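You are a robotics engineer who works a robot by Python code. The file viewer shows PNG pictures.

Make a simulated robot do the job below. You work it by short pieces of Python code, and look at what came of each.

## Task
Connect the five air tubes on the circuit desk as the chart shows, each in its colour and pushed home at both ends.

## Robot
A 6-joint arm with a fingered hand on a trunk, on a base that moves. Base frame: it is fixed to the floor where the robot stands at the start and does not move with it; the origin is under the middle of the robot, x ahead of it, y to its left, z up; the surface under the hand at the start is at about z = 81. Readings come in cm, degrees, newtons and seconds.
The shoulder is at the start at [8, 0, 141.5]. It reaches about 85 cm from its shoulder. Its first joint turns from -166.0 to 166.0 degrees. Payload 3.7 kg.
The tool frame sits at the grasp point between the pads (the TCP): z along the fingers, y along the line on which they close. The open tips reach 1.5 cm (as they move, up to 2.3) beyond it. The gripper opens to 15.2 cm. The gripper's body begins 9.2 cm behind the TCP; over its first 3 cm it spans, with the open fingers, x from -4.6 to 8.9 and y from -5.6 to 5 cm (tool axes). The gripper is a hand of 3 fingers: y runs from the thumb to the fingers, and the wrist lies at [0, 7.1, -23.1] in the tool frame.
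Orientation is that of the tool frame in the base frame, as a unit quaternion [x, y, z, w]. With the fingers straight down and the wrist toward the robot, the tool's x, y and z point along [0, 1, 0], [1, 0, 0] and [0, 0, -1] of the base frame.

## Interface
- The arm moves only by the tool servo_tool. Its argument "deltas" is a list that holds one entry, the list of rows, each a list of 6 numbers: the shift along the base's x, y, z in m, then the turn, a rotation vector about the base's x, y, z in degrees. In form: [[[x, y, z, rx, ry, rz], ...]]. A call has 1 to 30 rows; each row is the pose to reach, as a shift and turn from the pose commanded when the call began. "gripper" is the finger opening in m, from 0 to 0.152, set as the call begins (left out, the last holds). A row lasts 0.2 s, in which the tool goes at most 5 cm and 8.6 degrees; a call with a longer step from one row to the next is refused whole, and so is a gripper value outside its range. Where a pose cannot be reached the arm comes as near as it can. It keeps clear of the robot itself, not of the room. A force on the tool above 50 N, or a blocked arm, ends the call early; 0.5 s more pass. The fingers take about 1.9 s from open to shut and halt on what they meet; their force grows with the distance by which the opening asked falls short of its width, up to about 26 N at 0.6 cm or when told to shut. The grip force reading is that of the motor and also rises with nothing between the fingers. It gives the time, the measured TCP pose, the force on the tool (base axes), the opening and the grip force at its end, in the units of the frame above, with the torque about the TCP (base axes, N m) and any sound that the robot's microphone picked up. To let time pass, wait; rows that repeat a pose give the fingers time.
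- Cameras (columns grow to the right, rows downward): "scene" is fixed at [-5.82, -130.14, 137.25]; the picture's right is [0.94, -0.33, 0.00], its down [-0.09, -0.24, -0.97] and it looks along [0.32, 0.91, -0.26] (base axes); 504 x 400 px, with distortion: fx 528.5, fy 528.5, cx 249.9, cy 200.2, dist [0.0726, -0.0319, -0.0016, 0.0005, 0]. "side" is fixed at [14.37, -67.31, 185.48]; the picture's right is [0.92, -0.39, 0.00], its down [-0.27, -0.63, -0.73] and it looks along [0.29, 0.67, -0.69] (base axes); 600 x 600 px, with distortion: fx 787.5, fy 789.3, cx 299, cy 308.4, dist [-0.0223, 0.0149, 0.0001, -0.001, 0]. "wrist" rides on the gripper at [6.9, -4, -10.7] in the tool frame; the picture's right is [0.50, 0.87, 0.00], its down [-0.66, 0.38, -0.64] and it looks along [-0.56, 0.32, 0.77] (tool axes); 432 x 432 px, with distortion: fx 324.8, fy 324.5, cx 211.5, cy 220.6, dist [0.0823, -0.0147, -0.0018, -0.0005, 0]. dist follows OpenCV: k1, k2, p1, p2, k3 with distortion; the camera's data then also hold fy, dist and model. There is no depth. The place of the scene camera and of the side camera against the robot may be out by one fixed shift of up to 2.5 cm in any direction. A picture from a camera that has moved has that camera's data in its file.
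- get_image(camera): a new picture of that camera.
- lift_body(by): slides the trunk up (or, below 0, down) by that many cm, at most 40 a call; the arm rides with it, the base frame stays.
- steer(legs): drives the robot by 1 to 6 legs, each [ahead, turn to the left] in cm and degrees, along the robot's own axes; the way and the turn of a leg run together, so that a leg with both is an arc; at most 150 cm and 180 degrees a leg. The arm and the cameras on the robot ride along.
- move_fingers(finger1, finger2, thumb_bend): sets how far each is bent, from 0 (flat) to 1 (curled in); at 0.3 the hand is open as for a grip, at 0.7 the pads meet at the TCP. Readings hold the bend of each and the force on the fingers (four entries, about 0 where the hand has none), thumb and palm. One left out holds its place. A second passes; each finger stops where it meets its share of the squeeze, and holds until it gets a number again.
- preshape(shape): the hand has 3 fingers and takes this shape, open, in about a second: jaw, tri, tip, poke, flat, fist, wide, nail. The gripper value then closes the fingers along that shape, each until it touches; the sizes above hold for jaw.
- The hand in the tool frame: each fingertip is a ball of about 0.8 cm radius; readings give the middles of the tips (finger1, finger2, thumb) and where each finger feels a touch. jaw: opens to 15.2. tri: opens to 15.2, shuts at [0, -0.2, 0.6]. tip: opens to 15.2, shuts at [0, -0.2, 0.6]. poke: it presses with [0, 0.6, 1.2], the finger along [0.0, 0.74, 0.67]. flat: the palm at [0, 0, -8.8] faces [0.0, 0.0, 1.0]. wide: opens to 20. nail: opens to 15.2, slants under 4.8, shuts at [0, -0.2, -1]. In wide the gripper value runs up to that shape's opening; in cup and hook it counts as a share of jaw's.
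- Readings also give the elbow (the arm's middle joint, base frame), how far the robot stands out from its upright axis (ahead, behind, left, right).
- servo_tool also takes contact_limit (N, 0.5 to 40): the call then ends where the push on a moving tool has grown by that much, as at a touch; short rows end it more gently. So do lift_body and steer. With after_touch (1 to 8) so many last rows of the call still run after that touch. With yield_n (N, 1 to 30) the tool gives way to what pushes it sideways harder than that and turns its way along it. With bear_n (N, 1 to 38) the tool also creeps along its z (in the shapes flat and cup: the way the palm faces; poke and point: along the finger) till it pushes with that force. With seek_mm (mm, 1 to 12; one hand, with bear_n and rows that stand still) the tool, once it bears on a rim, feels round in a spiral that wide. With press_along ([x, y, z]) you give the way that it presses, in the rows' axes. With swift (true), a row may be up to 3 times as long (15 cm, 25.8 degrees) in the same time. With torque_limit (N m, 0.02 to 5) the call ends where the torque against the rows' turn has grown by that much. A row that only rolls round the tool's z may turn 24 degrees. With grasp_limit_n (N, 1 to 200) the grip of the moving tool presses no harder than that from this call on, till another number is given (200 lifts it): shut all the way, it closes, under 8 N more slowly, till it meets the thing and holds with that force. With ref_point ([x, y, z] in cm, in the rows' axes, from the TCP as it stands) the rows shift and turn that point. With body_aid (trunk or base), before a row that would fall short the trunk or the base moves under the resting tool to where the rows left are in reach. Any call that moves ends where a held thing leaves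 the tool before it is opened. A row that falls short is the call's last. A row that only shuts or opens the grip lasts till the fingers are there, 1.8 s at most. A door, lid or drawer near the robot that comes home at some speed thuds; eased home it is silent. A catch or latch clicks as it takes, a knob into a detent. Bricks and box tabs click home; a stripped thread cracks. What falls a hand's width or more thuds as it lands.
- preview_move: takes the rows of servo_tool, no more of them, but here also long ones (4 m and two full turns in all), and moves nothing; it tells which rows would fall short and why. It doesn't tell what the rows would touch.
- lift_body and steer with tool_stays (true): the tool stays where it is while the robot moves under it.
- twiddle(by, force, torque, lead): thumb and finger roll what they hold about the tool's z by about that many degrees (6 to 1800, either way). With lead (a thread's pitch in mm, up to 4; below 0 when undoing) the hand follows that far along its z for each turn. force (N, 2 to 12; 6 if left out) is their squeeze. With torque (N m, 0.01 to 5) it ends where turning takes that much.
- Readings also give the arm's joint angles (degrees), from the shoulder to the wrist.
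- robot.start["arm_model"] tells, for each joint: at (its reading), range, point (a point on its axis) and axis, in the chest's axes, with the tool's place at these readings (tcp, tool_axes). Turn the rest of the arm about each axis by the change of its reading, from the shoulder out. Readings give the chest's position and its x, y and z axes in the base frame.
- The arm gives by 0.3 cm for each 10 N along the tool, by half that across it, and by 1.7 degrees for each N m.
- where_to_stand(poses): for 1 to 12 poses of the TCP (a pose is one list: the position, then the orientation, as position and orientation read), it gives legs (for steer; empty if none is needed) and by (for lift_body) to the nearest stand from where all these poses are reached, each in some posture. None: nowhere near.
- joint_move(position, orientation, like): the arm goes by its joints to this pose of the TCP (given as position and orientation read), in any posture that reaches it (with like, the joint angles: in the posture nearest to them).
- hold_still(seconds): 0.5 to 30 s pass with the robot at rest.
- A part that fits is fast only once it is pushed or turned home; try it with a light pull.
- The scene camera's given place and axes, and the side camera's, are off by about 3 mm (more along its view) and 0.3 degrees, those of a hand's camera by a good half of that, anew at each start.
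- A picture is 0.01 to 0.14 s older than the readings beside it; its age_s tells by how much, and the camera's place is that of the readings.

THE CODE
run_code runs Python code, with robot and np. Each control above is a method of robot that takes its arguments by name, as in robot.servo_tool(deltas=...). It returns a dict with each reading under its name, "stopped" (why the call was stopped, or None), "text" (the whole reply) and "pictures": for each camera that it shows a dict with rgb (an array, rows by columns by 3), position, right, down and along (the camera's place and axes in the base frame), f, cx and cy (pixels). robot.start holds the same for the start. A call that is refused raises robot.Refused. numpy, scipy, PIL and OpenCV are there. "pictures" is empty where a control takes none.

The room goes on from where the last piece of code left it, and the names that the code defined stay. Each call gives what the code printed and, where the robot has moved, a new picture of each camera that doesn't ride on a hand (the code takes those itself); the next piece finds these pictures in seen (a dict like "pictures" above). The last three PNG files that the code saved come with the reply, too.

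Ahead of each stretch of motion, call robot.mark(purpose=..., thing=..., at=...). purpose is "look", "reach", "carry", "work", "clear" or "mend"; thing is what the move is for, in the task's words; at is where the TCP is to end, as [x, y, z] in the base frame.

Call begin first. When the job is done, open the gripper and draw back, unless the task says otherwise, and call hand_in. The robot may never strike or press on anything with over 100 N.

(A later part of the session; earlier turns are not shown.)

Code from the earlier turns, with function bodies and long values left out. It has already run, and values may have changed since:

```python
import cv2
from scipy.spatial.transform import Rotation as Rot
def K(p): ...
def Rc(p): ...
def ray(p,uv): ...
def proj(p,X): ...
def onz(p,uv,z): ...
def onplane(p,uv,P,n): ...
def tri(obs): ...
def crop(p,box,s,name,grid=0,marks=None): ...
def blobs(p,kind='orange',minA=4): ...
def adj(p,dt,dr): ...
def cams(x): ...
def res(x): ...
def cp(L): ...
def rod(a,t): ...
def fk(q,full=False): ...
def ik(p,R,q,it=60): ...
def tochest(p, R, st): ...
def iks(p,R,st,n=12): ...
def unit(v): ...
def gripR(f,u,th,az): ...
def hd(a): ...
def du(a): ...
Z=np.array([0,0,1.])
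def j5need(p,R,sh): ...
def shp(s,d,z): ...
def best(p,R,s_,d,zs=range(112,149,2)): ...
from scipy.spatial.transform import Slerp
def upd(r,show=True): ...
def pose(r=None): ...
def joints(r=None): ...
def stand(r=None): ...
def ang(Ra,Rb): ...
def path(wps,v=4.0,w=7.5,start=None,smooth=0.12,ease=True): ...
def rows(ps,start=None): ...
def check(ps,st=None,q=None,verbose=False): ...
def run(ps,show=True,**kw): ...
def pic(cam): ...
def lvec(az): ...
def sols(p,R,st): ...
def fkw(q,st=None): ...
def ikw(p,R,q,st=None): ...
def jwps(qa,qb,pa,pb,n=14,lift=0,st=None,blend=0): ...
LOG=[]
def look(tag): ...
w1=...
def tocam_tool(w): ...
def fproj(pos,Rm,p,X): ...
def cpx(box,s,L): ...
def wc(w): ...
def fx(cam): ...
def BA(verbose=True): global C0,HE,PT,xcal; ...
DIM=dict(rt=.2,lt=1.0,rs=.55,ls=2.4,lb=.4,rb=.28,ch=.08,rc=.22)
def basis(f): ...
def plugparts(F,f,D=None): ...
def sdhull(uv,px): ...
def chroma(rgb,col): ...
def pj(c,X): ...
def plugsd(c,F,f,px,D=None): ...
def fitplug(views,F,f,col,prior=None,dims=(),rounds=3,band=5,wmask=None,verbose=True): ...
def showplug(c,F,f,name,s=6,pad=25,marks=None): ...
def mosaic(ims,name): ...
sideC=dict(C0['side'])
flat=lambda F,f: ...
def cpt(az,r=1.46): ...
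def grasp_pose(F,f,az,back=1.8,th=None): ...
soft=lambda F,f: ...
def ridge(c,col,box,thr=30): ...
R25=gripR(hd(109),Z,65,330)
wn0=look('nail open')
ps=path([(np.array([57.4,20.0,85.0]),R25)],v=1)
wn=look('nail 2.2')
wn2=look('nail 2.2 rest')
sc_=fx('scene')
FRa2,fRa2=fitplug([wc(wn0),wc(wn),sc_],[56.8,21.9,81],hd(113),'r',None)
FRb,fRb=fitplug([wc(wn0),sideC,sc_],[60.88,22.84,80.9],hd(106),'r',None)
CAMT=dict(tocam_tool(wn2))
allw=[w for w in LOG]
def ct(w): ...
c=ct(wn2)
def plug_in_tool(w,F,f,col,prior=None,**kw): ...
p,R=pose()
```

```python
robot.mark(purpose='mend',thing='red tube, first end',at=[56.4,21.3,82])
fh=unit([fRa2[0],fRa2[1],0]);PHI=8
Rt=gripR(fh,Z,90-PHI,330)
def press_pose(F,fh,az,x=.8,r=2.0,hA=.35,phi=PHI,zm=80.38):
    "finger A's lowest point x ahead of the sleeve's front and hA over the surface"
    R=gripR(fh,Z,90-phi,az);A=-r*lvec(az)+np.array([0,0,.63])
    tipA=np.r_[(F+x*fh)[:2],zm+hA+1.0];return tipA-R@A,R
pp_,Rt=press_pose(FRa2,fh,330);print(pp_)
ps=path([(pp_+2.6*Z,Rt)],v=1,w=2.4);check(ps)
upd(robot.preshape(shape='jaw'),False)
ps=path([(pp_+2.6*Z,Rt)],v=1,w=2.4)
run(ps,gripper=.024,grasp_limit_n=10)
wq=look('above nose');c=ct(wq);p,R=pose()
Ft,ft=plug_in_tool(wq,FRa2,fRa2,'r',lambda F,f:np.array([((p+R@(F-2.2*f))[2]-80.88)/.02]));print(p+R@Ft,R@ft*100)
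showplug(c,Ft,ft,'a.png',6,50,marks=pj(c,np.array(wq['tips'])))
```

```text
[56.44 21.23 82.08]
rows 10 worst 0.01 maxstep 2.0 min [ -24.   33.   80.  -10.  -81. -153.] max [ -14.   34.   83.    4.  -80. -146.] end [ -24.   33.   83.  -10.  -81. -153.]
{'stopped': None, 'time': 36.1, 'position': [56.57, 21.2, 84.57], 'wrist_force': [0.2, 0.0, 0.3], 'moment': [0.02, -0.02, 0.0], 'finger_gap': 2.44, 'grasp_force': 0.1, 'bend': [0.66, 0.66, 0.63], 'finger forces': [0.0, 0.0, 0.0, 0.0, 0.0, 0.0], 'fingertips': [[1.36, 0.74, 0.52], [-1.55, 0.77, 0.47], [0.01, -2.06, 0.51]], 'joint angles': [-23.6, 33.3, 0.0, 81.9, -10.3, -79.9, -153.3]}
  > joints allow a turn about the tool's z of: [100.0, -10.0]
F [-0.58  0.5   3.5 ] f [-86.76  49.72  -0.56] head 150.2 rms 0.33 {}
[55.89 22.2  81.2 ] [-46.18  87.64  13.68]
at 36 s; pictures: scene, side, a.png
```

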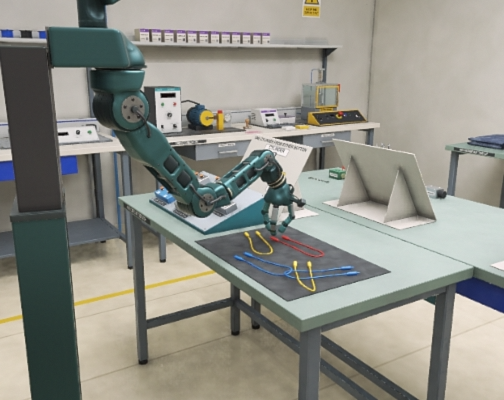

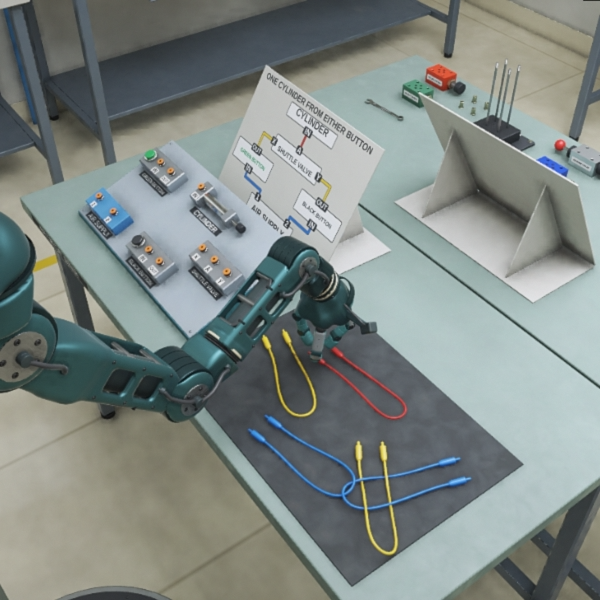

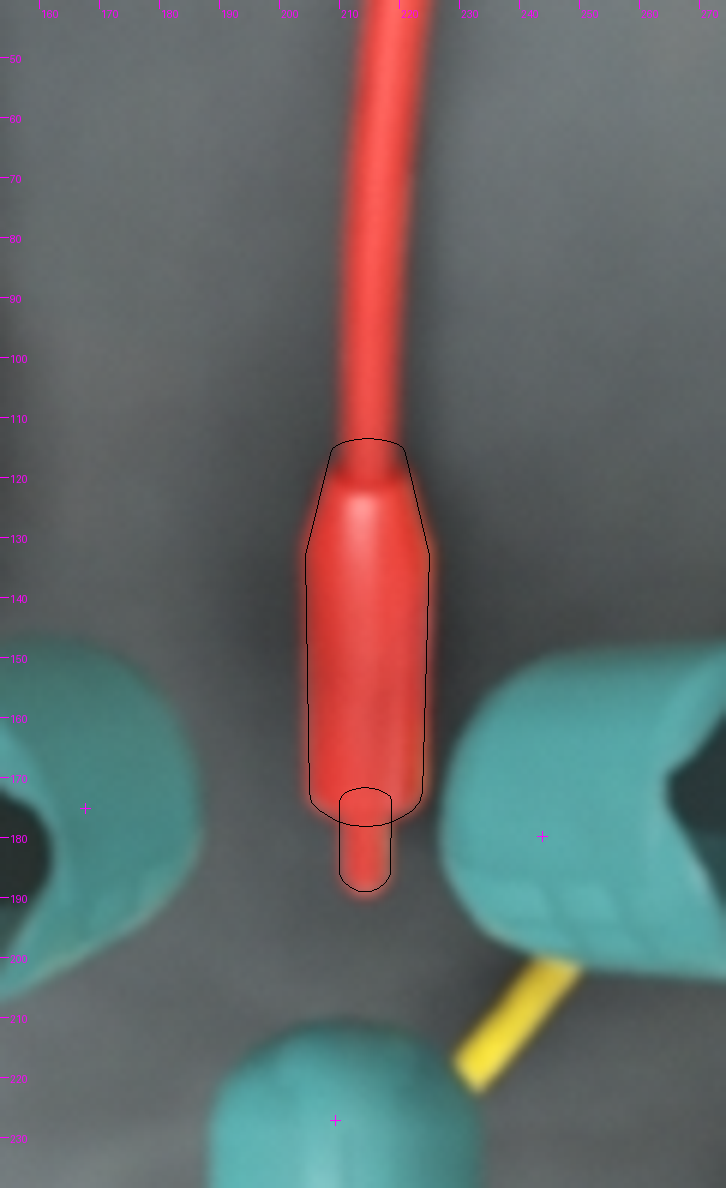

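```python
DIM.update(rs=.49,ls=2.25,lb=.55,rb=.33,lt=.85,rt=.21,ch=.05)
wq2=look('above nose');c=ct(wq2);p,R=pose()
Ft,ft=plug_in_tool(wq2,FRa2,fRa2,'r',lambda F,f:np.array([((p+R@(F-2.2*f))[2]-80.88)/.02]));print(p+R@Ft,R@ft*100)
mosaic([showplug(c,Ft,ft,None,5,50,marks=pj(c,np.array(wq2['tips']))),crop(w1,(152,64,274,238),5,None,10,marks=pj(c,np.array(w1['tips'])))],'a.png')
for t in np.array(wq2['tips']):
    d=R@(t-Ft);print('ahead %.2f left %.2f up %.2f'%(d@fh,d@np.cross(Z,fh),d[2]))
```

```text
F [-0.56  0.48  3.5 ] f [-86.75  49.74  -1.18] head 150.2 rms 0.26 {}
[55.9  22.18 81.2 ] [-46.17  87.55  14.3 ]
ahead -1.92 left 1.17 up 2.75
ahead 0.60 left -0.23 up 3.14
ahead -2.13 left -1.93 up 2.74
at 36 s; pictures: a.png
```

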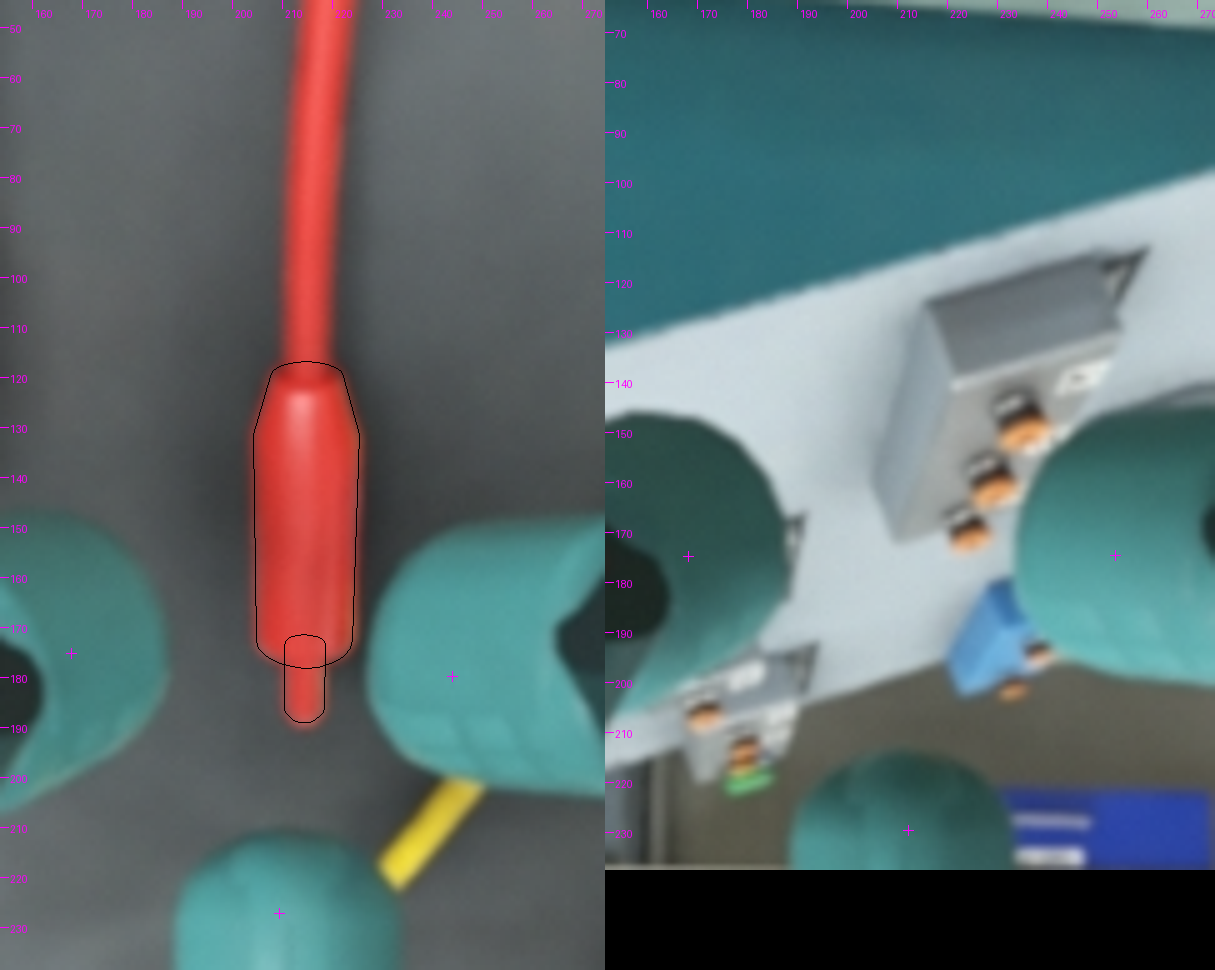

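```python
mL=np.cross(Z,fh);d=.22*fh+.2*mL
ps=[(p+d*min(1,z/1.2)-z*Z,R) for z in(.5,1.2,1.7,2.0,2.25,2.45,2.65,2.85,3.05)]
run(ps,contact_limit=3)
wp=look('nose pressed');c=ct(wp)
crop(wp,(150,110,275,260),7,'a.png',10,marks=pj(c,np.array(wp['tips'])));crop(pic('scene'),(255,205,315,255),16,'c.png',10)
```

```text
{'stopped': "stopped in row 9: the force on the tool changed by as much as was asked; the commanded pose now lies on the row's line, as far along as the tool got", 'time': 38.6, 'position': [56.46, 21.34, 82.09], 'wrist_force': [0.6, 0.3, 2.1], 'moment': [0.02, -0.03, 0.01], 'finger_gap': 2.39, 'grasp_force': 0.2, 'bend': [0.64, 0.64, 0.64], 'finger forces': [0.1, 0.4, 0.1, 0.0, 1.3, 0.0], 'fingertips': [[1.76, 1.07, 0.58], [-1.8, 1.06, 0.6], [-0.06, -2.0, 0.65]], 'joint angles': [-23.8, 31.9, 0.0, 78.8, -10.6, -75.4, -152.2]}
  > touch: [-, [-1.41, 1.01, 1.32], [0.54, -2.21, 1.58]]
  > joints allow a turn about the tool's z of: [90.0, -10.0]
  > stopped in row 9: the force on the tool changed by as much as was asked; the commanded pose now lies on the row's line, as far along as the tool got
at 39 s; pictures: scene, side, a.png, c.png
```

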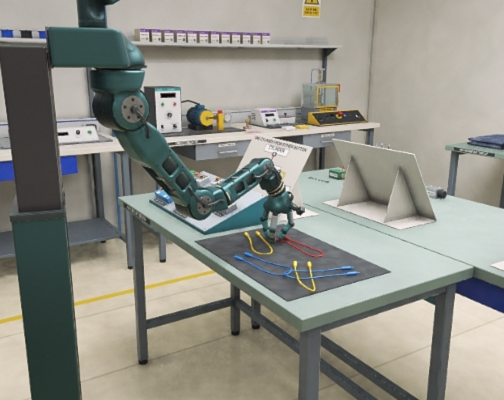

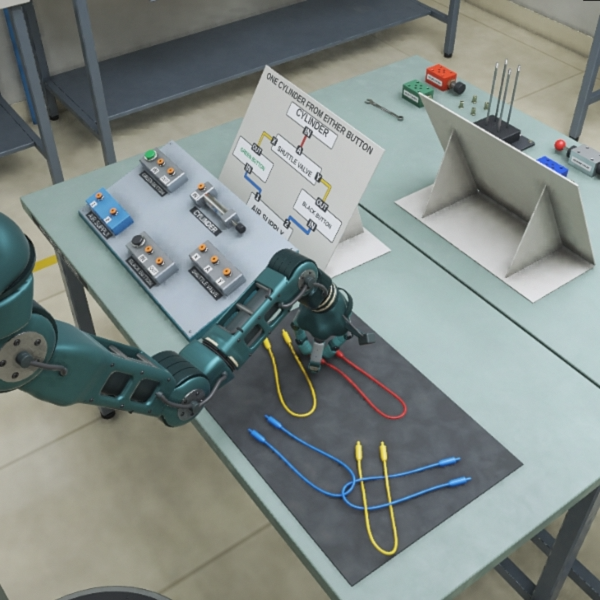

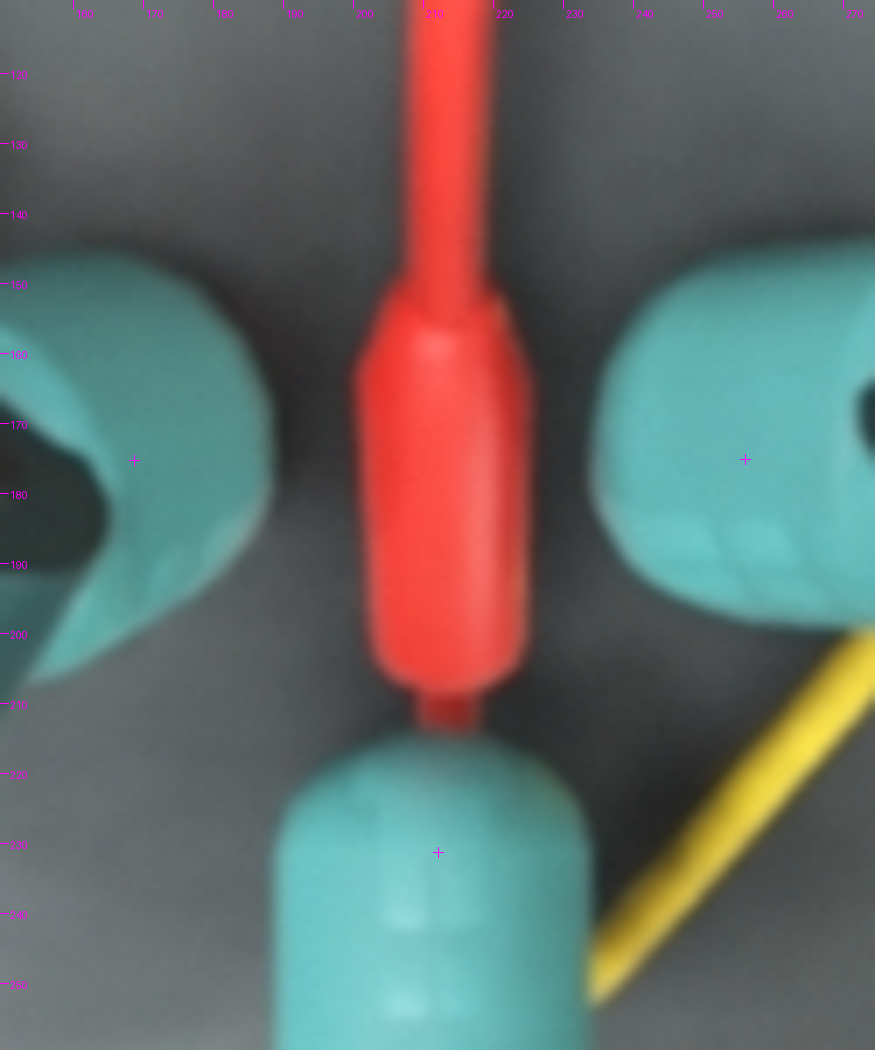

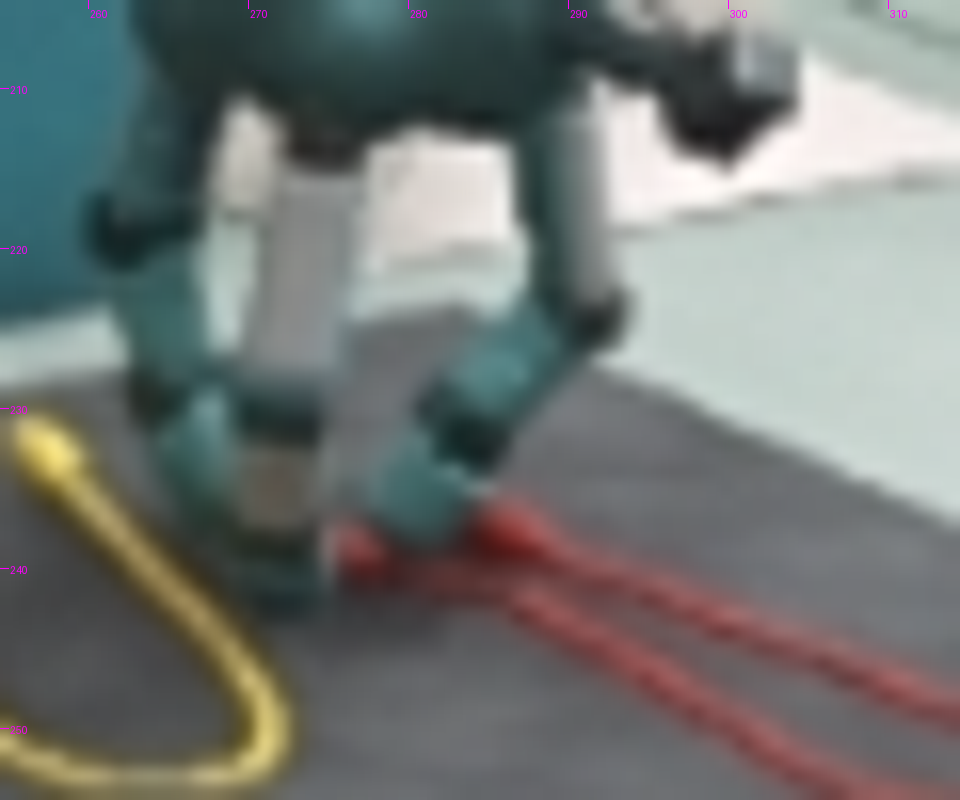

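```python
p,R=pose();up=R.T@Z;fT=R.T@fh
hm=np.array([.54,-2.21,1.58])@up
wm=np.ones((432,432),np.uint8);wm[213:]=0
for pr in(None,lambda F,f:np.array([(F@up-hm-.48)/.03])):
    Ft,ft=fitplug([c],cpt(330,2)+2*fT-.5*up,unit(fT-.15*up),'r',pr,wmask=[wm],verbose=False)
    print(Ft,'front h %.2f pitch %.1f'%(Ft@up-hm,np.degrees(np.arcsin(ft@up))))
    for t in np.array(wp['tips']):
        d=t-Ft;print('  ahead %.2f left %.2f h %.2f'%(d@fT,d@np.cross(up,fT),t@up-hm))
    d=np.array([-1.41,1.01,1.32])-Ft;print('  touch',d@fT,np.array([-1.41,1.01,1.32])@up-hm)
showplug(c,Ft,ft,'a.png',8,20)
```

```text
[-0.72  0.5   1.33] front h 0.56 pitch -4.4
  ahead -1.95 left 1.73 h 1.06
  ahead 1.11 left -0.04 h 1.45
  ahead -1.88 left -1.84 h 1.00
  touch 0.8468561351825367 0.6880239162929747
[-0.76  0.52  1.39] front h 0.51 pitch -3.7
  ahead -2.01 left 1.73 h 1.06
  ahead 1.05 left -0.04 h 1.45
  ahead -1.94 left -1.84 h 1.00
  touch 0.7885001615190066 0.6880239162929747
at 39 s; pictures: a.png
```

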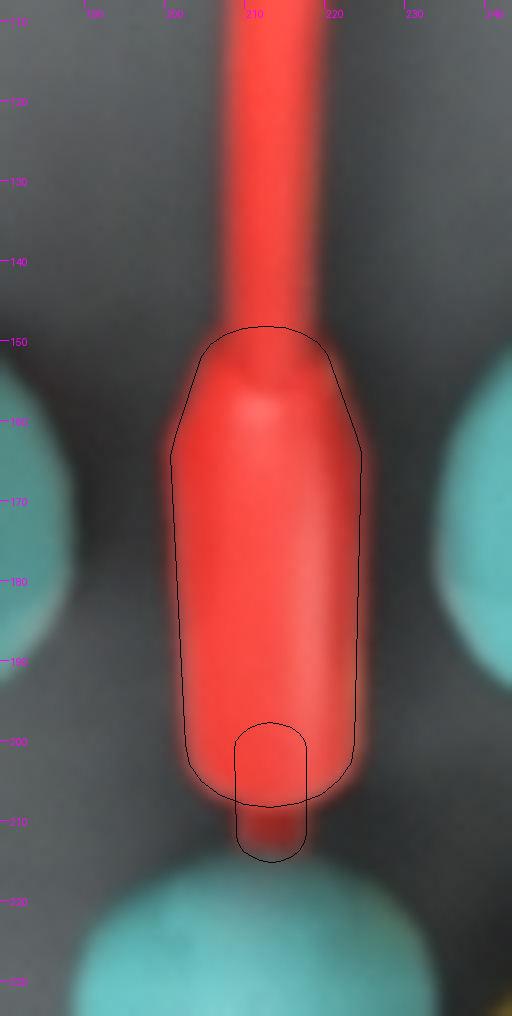

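```python
Rn=Rot.from_rotvec(np.radians(-6)*mL*(-1)).as_matrix()@R   # rotation about left axis: +ve tips the front down
piv=cpt(330,2.05);pw=p+R@piv
print('A height change',((Rn@np.array([-1.8,1.06,.6])-Rn@piv)-(R@np.array([-1.8,1.06,.6])-R@piv))[2])
Rh=Slerp([0,1],Rot.from_matrix([R,Rn]))
def at(t,back,upz): Rr=Rh(t).as_matrix();return (pw-back*fh+upz*Z-Rr@piv,Rr)
run([at(.2,.1,.3),at(.7,.25,.4),at(1,.25,.25),at(1,.25,.05),at(1,.25,-.05),at(1,.25,-.05)])
wp=look('nose pressed');c=ct(wp)
p,R=pose();up=R.T@Z;fT=R.T@fh;hm=np.array(wp['tips'])[2]@up-1.0
Ft,ft=fitplug([c],cpt(330,2)+2*fT-.5*up,unit(fT-.3*up),'r',lambda F,f:np.array([(F@up-hm-.48)/.05]),wmask=[wm],verbose=False)
print(Ft,'front h %.2f pitch %.1f'%(Ft@up-hm,np.degrees(np.arcsin(ft@up))))
for t in np.array(wp['tips']):
    d=t-Ft;print('  ahead %.2f left %.2f h %.2f'%(d@fT,d@np.cross(up,fT),t@up-hm))
showplug(c,Ft,ft,'a.png',7,35);crop(pic('scene'),(255,205,315,255),16,'c.png',10)
```

```text
A height change -0.32464094198686
{'stopped': None, 'time': 40.8, 'position': [56.48, 21.0, 81.98], 'wrist_force': [-0.5, 0.9, 2.5], 'moment': [0.05, 0.08, -0.02], 'finger_gap': 2.6, 'grasp_force': 0.1, 'bend': [0.64, 0.64, 0.63], 'finger forces': [0.0, 3.4, 0.0, 0.0, 0.0, 0.0], 'fingertips': [[1.76, 1.07, 0.58], [-1.8, 1.06, 0.6], [-0.06, -2.0, 0.65]], 'joint angles': [-26.6, 31.5, 0.0, 79.0, -17.4, -75.1, -151.5]}
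  > touch: [-, [-1.45, 1.06, 1.34], -]
  > joints allow a turn about the tool's z of: [90.0, -10.0]
[-0.84  0.49  1.25] front h 0.46 pitch -19.1
  ahead -1.98 left 1.80 h 1.07
  ahead 1.10 left 0.02 h 1.13
  ahead -1.92 left -1.77 h 1.00
at 41 s; pictures: scene, side, a.png, c.png
```

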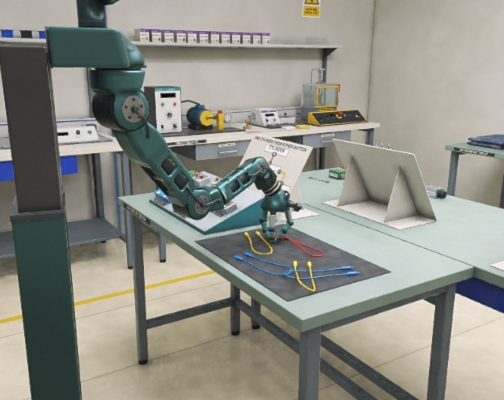

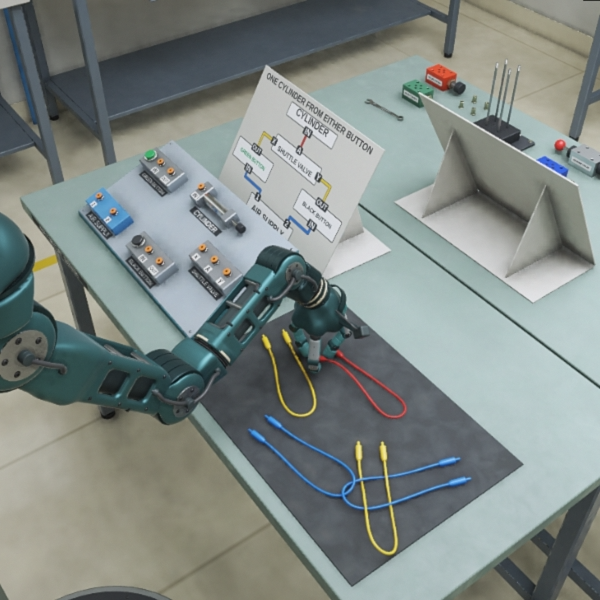

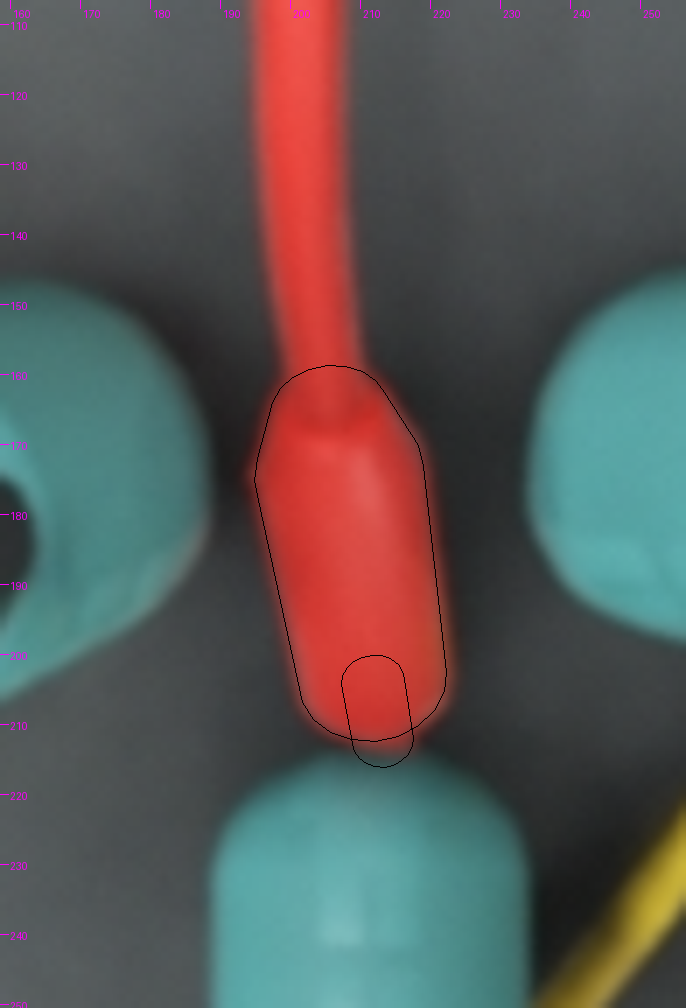

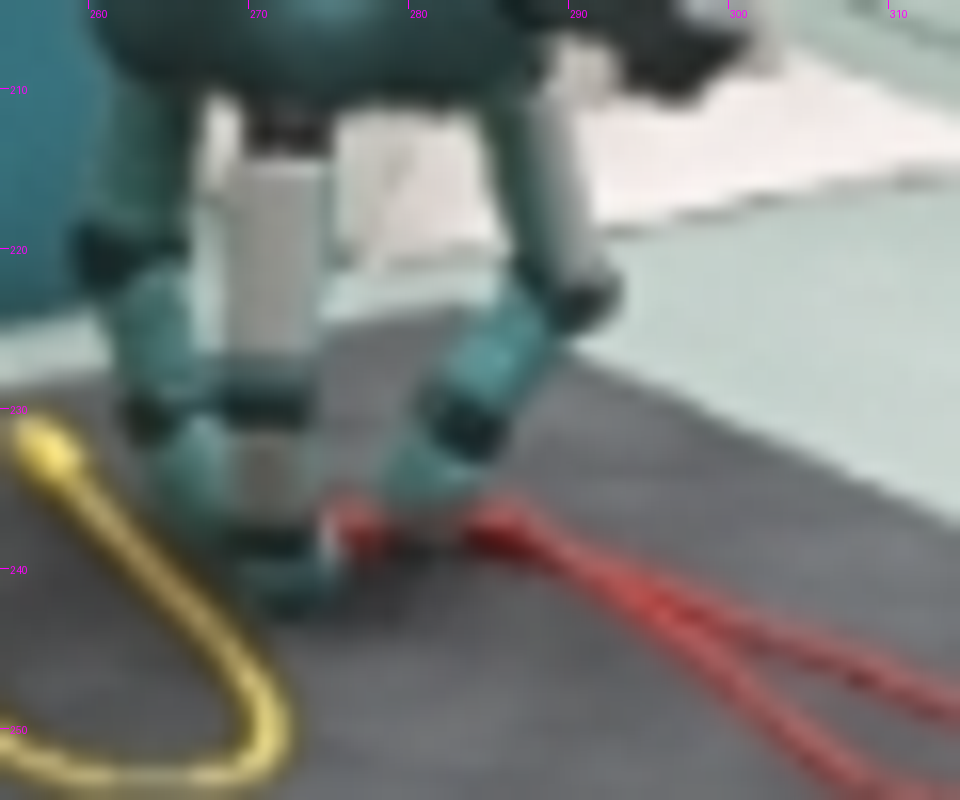

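```python
upd(robot.move_fingers(finger1=.73,thumb_bend=.73))
wp=look('pinched');c=ct(wp)
crop(wp,(150,110,275,260),7,'a.png',10,marks=pj(c,np.array(wp['tips'])))
```

```text
{'stopped': None, 'time': 42.3, 'position': [56.48, 21.17, 82.01], 'wrist_force': [1.0, 0.4, 3.7], 'moment': [0.05, -0.01, 0.03], 'finger_gap': 0.73, 'grasp_force': 6.7, 'bend': [0.66, 0.63, 0.7], 'finger forces': [4.6, 1.9, 0.1, 0.1, 7.1, 0.0], 'fingertips': [[1.27, 0.68, 0.68], [-1.8, 0.95, 0.71], [-0.05, -1.15, 0.79]], 'joint angles': [-26.6, 31.6, 0.0, 79.0, -17.5, -75.1, -151.6]}
  > mean force: [-0.19, 0.61, 3.7]
  > touch: [[0.98, 0.18, 0.67], [-1.58, 1.02, 1.38], [0.26, -0.59, 0.91]]
at 42 s; pictures: scene, side, a.png
```

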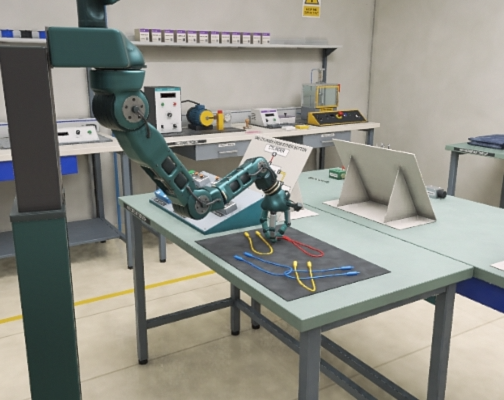

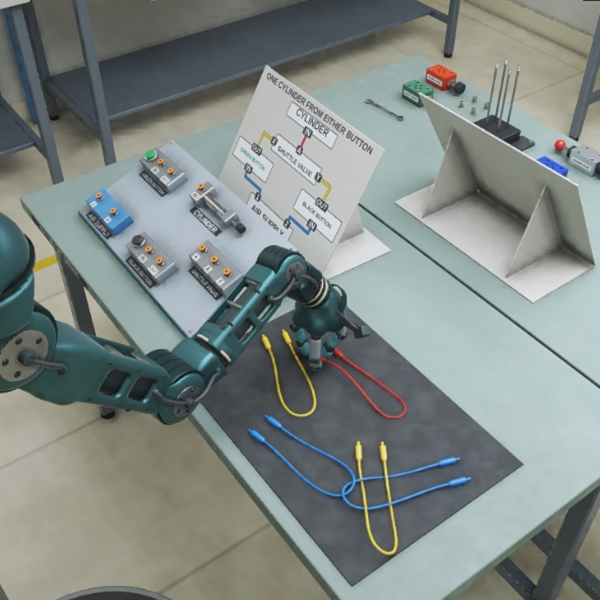

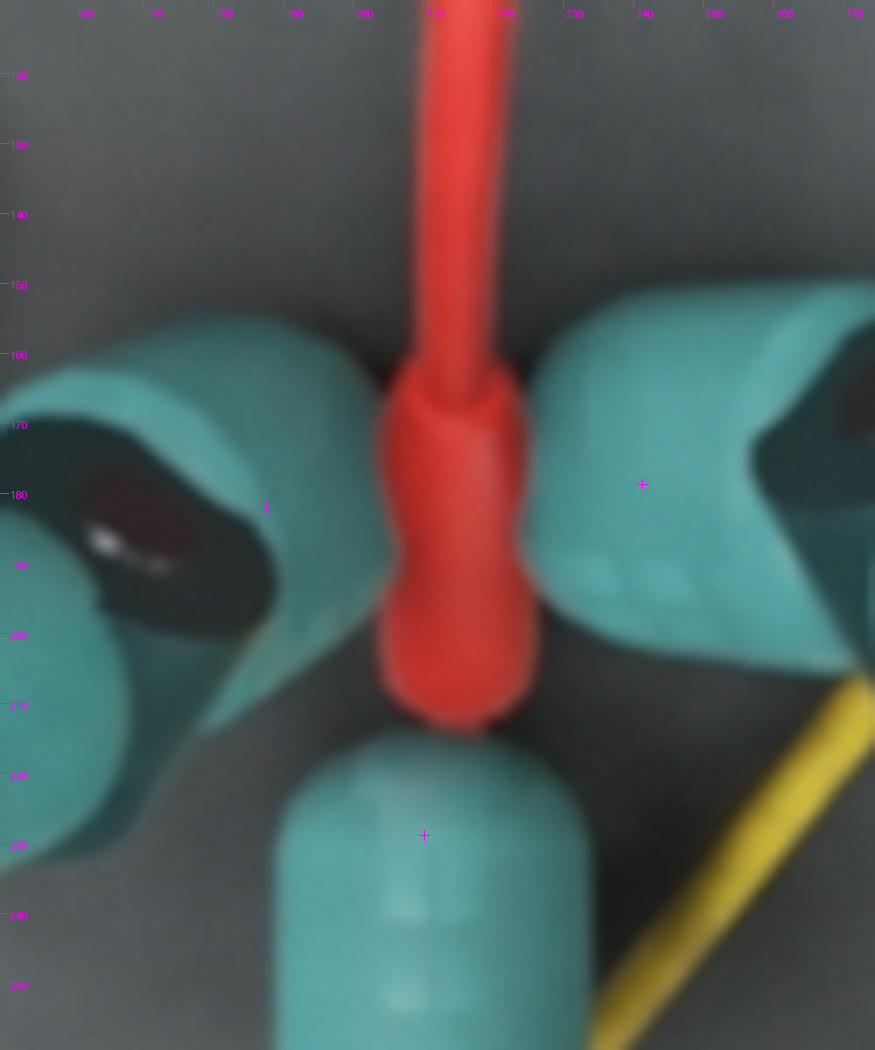

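```python
robot.mark(purpose='carry',thing='red tube, first end',at=[45,45.7,92])
upd(robot.servo_tool(deltas=[[[0,0,z/100,0,0,0] for z in(.5,1.3,2.2)]]))
wp=look('lifted');c=ct(wp)
crop(wp,(150,110,275,260),7,'a.png',10,marks=pj(c,np.array(wp['tips'])));crop(pic('scene'),(255,205,315,255),16,'c.png',10)
```

```text
{'stopped': None, 'time': 43.4, 'position': [56.35, 21.07, 83.95], 'wrist_force': [-0.5, 0.1, -1.3], 'moment': [0.0, 0.0, 0.01], 'finger_gap': 0.71, 'grasp_force': 6.8, 'bend': [0.63, 0.64, 0.73], 'finger forces': [6.6, 0.1, 0.0, 0.0, 6.4, 0.1], 'fingertips': [[1.78, 0.99, 0.88], [-1.72, 0.99, 0.65], [-0.01, -0.12, 0.09]], 'joint angles': [-26.7, 32.4, 0.0, 81.9, -17.3, -78.8, -152.7]}
  > touch: [[1.34, 0.81, 0.71], -, [0.49, 0.15, 0.29]]
  > joints allow a turn about the tool's z of: [100.0, -10.0]
at 44 s; pictures: scene, side, a.png, c.png
```

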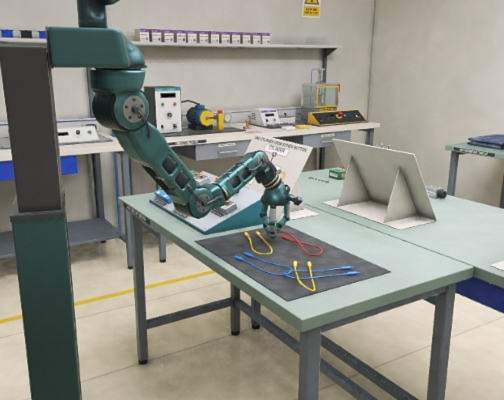

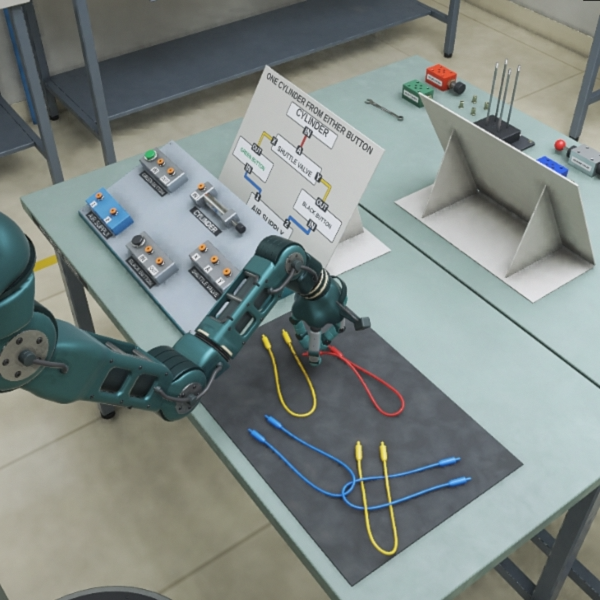

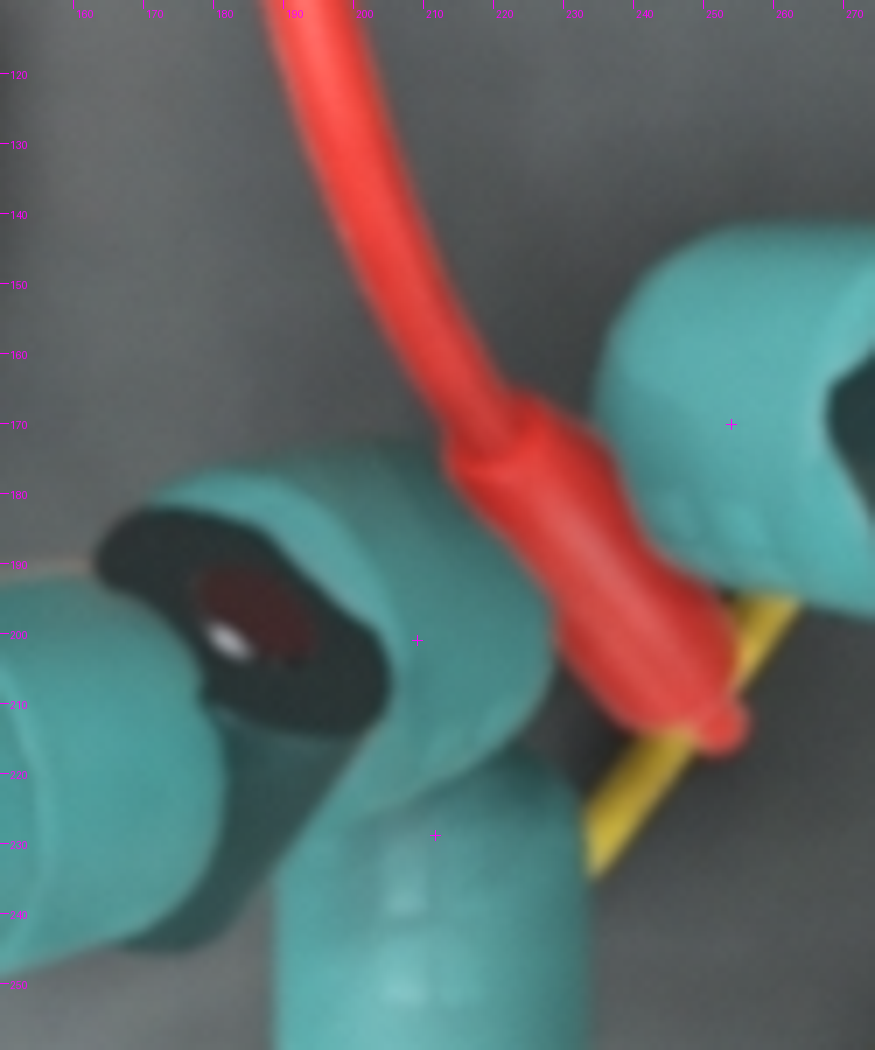

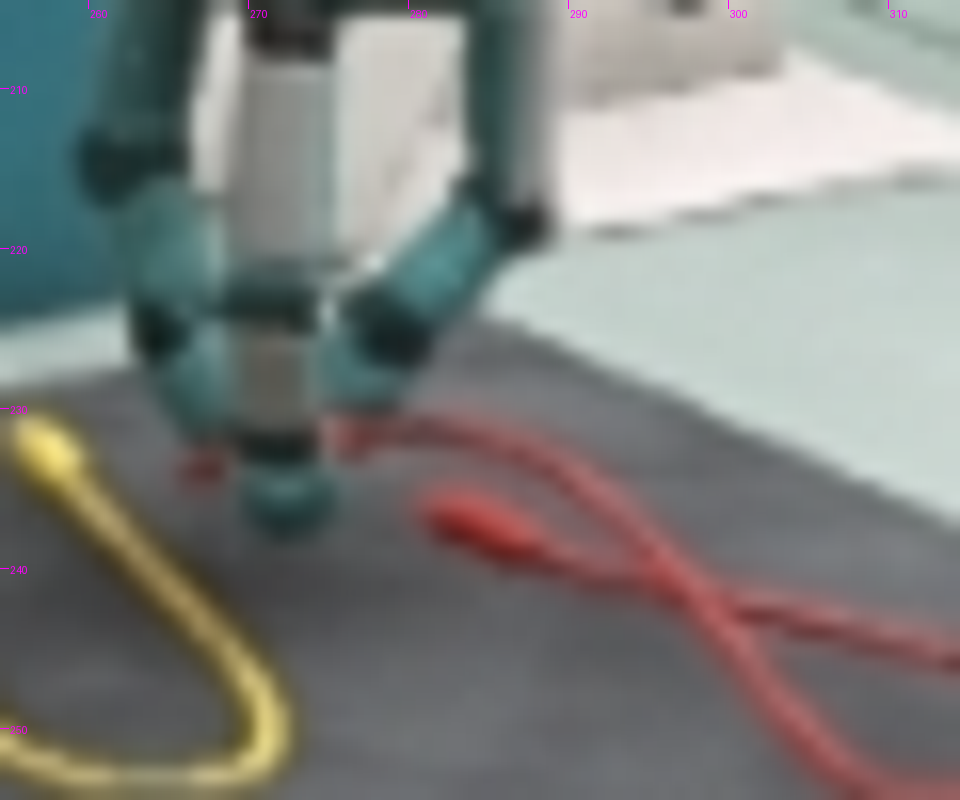

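```python
def fingermask(w):
    I=w['rgb'].astype(int);t=((I[...,1]-I[...,0])>14)&((I[...,2]-I[...,0])>10)&(np.abs(I[...,1]-I[...,2])<22)
    return (cv2.dilate(t.astype(np.uint8),np.ones((5,5),np.uint8))==0).astype(np.uint8)
def inhand(w,col,F0,f0,verbose=True):
    T=np.array(w['tips']);a,b=T[2],T[0];mid=(a+b)/2;ax=unit(b-a)
    def pr(F,f):
        d=mid-F;d=d-(d@f)*f;return np.r_[d/.25,(f@ax)/.15]
    F,f=fitplug([ct(w)],F0,f0,col,pr,wmask=[fingermask(w)],verbose=False)
    d=mid-F
    if verbose: print('F',F,'f',f*100,'theta %.1f az %.1f'%(np.degrees(np.arccos(f[2])),np.degrees(np.arctan2(f[1],f[0]))),'L %.2f'%(-d@f),'off',d-(d@f)*f,'f.ax %.1f'%np.degrees(np.arcsin(f@ax)))
    return F,f
f0=unit([-.6,.7,.4]);Ft,ft=inhand(wp,'r',np.array([.9,.45,.5])+1.7*f0,f0)
upd(robot.hold_still(seconds=3))
wp2=look('held');Ft,ft=inhand(wp2,'r',Ft,ft)
showplug(ct(wp2),Ft,ft,'a.png',7,35)
```

```text
F [-0.35  2.1   1.59] f [-50.16  81.77  28.23] theta 73.6 az 121.5 L 2.30 off [ 0.08  0.21 -0.46] f.ax 5.9
{'stopped': None, 'time': 46.9, 'position': [56.36, 21.07, 83.93], 'wrist_force': [1.0, 0.6, -0.3], 'moment': [0.0, 0.0, -0.03], 'finger_gap': 0.71, 'grasp_force': 6.7, 'bend': [0.63, 0.64, 0.74], 'finger forces': [6.5, 0.0, 0.1, 0.0, 6.4, 0.0], 'fingertips': [[1.78, 0.99, 0.88], [-1.72, 0.99, 0.65], [-0.03, -0.13, 0.22]], 'joint angles': [-26.7, 32.4, 0.0, 81.8, -17.3, -78.8, -152.7]}
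  > mean force: [-0.22, 0.13, -0.14]
  > touch: [[1.3, 0.82, 0.7], -, [0.49, 0.16, 0.39]]
F [-0.34  2.1   1.58] f [-50.    81.88  28.21] theta 73.6 az 121.4 L 2.27 off [ 0.08  0.19 -0.39] f.ax 5.1
at 47 s; pictures: scene, side, a.png
```

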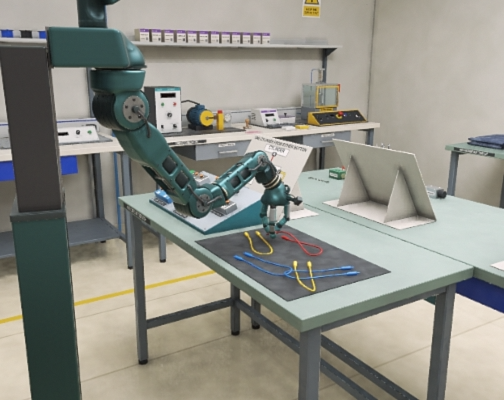

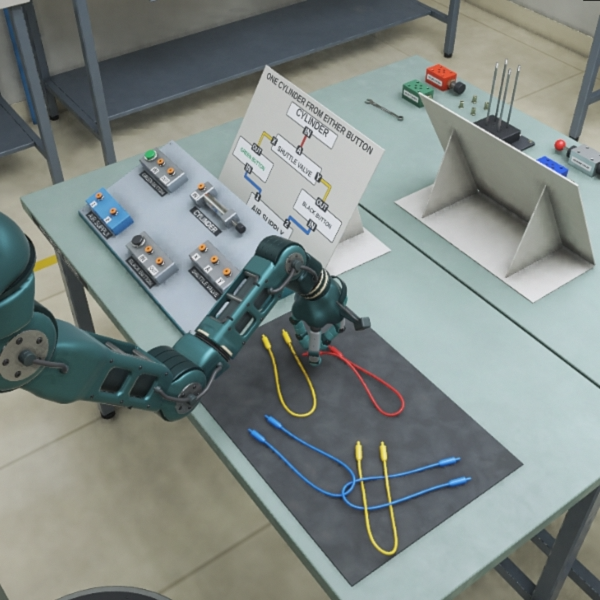

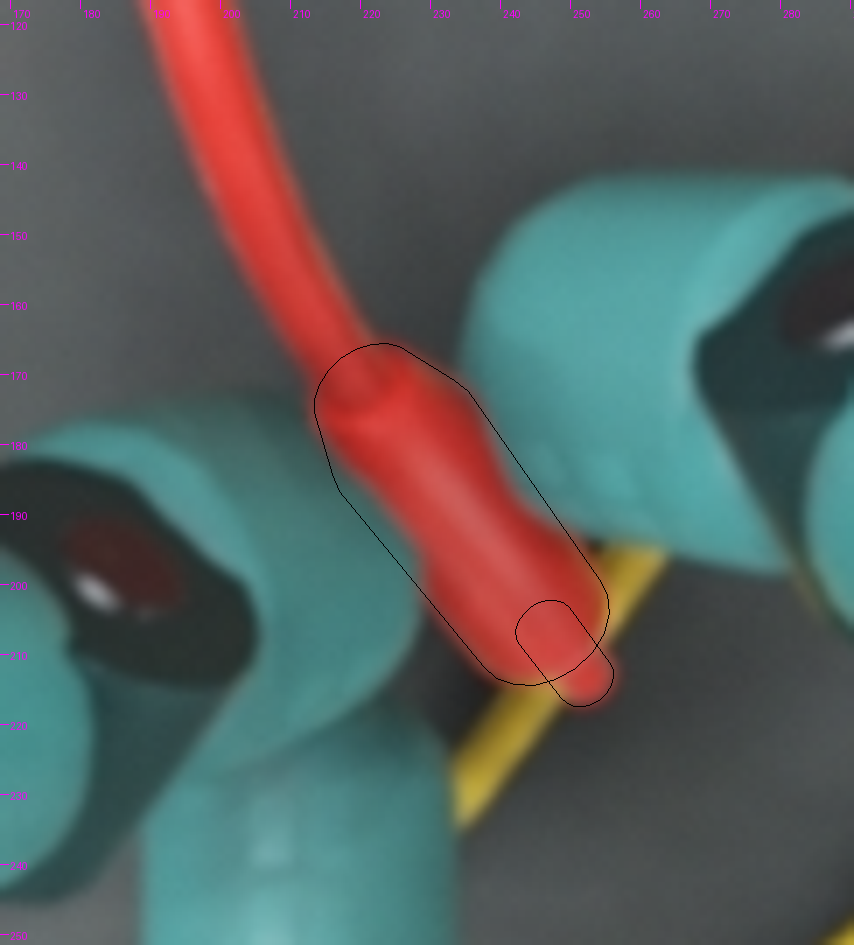

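```python
robot.mark(purpose='mend',thing='red tube, first end',at=[56.4,21.1,82.8])
upd(robot.servo_tool(deltas=[[[0,0,z/100,0,0,0] for z in(-.6,-1.15)]]),False)
upd(robot.move_fingers(finger1=.73,thumb_bend=.69))
wp=look('recentred');c=ct(wp)
crop(wp,(150,110,275,260),7,'a.png',10,marks=pj(c,np.array(wp['tips'])))
```

```text
{'stopped': None, 'time': 48.5, 'position': [56.36, 21.06, 82.74], 'wrist_force': [-0.4, 0.7, 0.1], 'moment': [-0.02, 0.01, 0.0], 'finger_gap': 0.49, 'grasp_force': 0.1, 'bend': [0.69, 0.64, 0.69], 'finger forces': [0.0, 0.0, 0.0, 0.0, 0.0, 0.1], 'fingertips': [[0.88, 0.54, 0.49], [-1.72, 0.99, 0.65], [0.03, -1.2, 0.72]], 'joint angles': [-26.6, 32.0, 0.0, 80.1, -17.3, -76.7, -152.1]}
  > mean force: [-0.05, 0.15, 0.22]
at 49 s; pictures: scene, side, a.png
```

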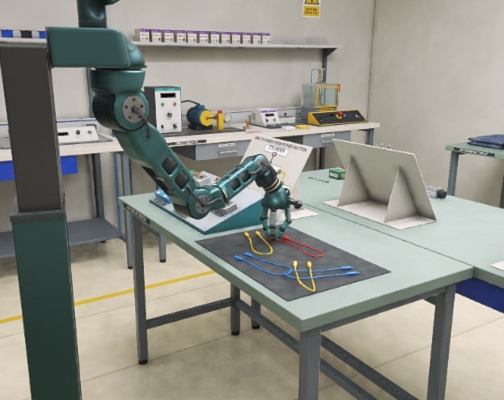

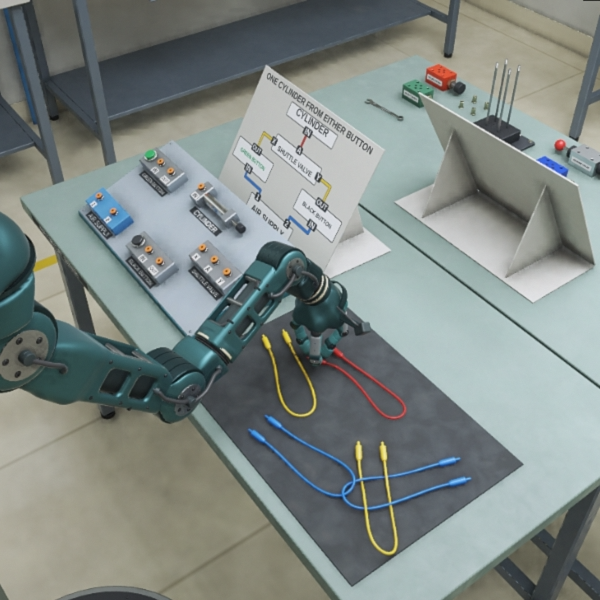

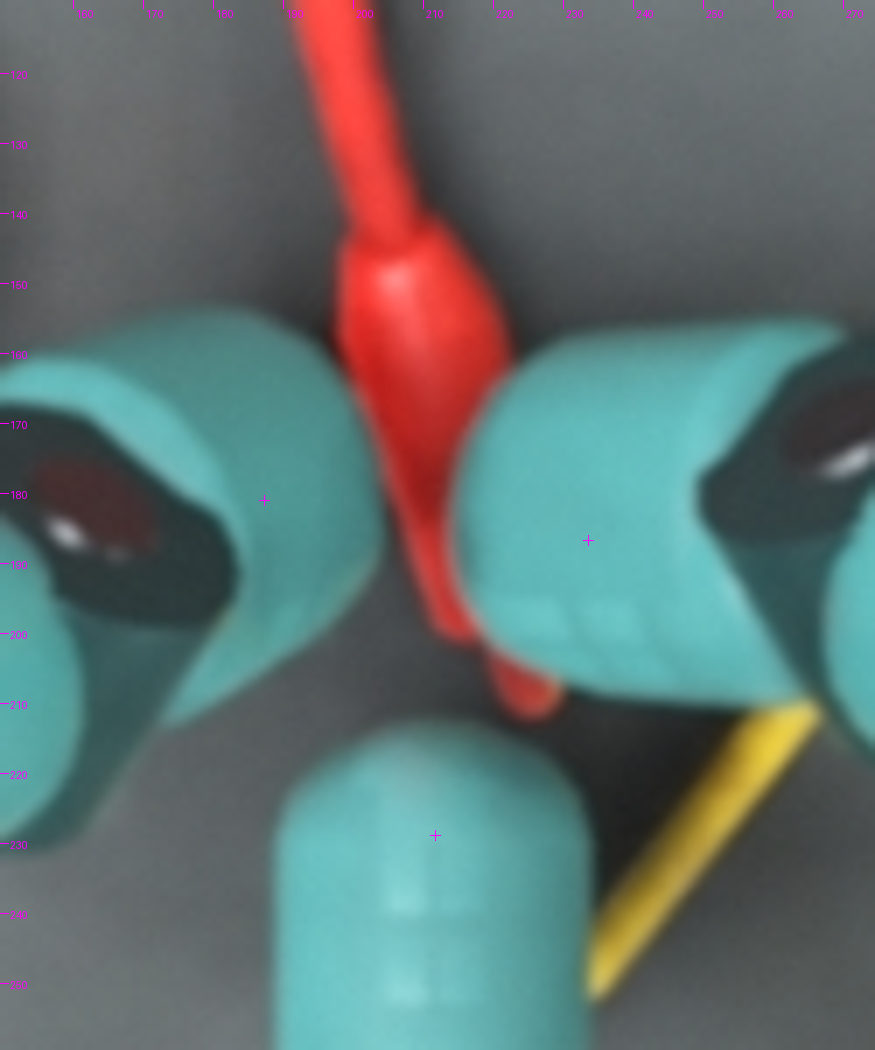

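```python
upd(robot.servo_tool(deltas=[[[0,0,z/100,0,0,0] for z in(.4,.8,.9,.9)]],gripper=.024))
def onmat(w,col,F,f,zc=80.88,nrm=Z,verbose=True):
    p,R=w['tcp'];Ft,ft=plug_in_tool(w,F,f,col,lambda F,f:np.array([((p+R@(F-2.2*f))@nrm-zc)/.03]),wmask=[fingermask(w)],verbose=False)
    F,f=p+R@Ft,R@ft
    if verbose: print('F',F,'head %.1f pitch %.1f'%(np.degrees(np.arctan2(f[1],f[0])),np.degrees(np.arcsin(f@nrm))))
    return F,f,Ft,ft
wq=look('above');F,f,Ft,ft=onmat(wq,'r',[55.4,21.8,81],hd(131))
showplug(ct(wq),Ft,ft,'a.png',7,35,marks=pj(c,np.array(wq['tips'])))
fh=unit([f[0],f[1],0]);pp_,Rt=press_pose(F,fh,330,x=.95,r=2.03,hA=.1,phi=1.5);check([(pp_,Rt)])
```

```text
{'stopped': None, 'time': 49.4, 'position': [56.34, 21.04, 83.88], 'wrist_force': [0.2, 0.4, 0.2], 'moment': [0.04, 0.04, -0.02], 'finger_gap': 2.37, 'grasp_force': 0.0, 'bend': [0.64, 0.64, 0.64], 'finger forces': [0.0, 0.0, 0.1, 0.0, 0.0, 0.0], 'fingertips': [[1.66, 0.94, 0.61], [-1.73, 0.95, 0.55], [0.03, -2.08, 0.56]], 'joint angles': [-26.6, 32.3, 0.0, 81.8, -17.2, -78.6, -152.7]}
  > joints allow a turn about the tool's z of: [100.0, -10.0]
F [55.5  21.78 80.92] head 132.6 pitch 1.3
rows 1 worst 0.01 maxstep 15.0 min [ -27.   30.   82.  -17.  -79. -168.] max [ -24.   32.   82.   -7.  -73. -153.] end [ -24.   30.   82.   -7.  -73. -168.]
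at 49 s; pictures: scene, side, a.png
```

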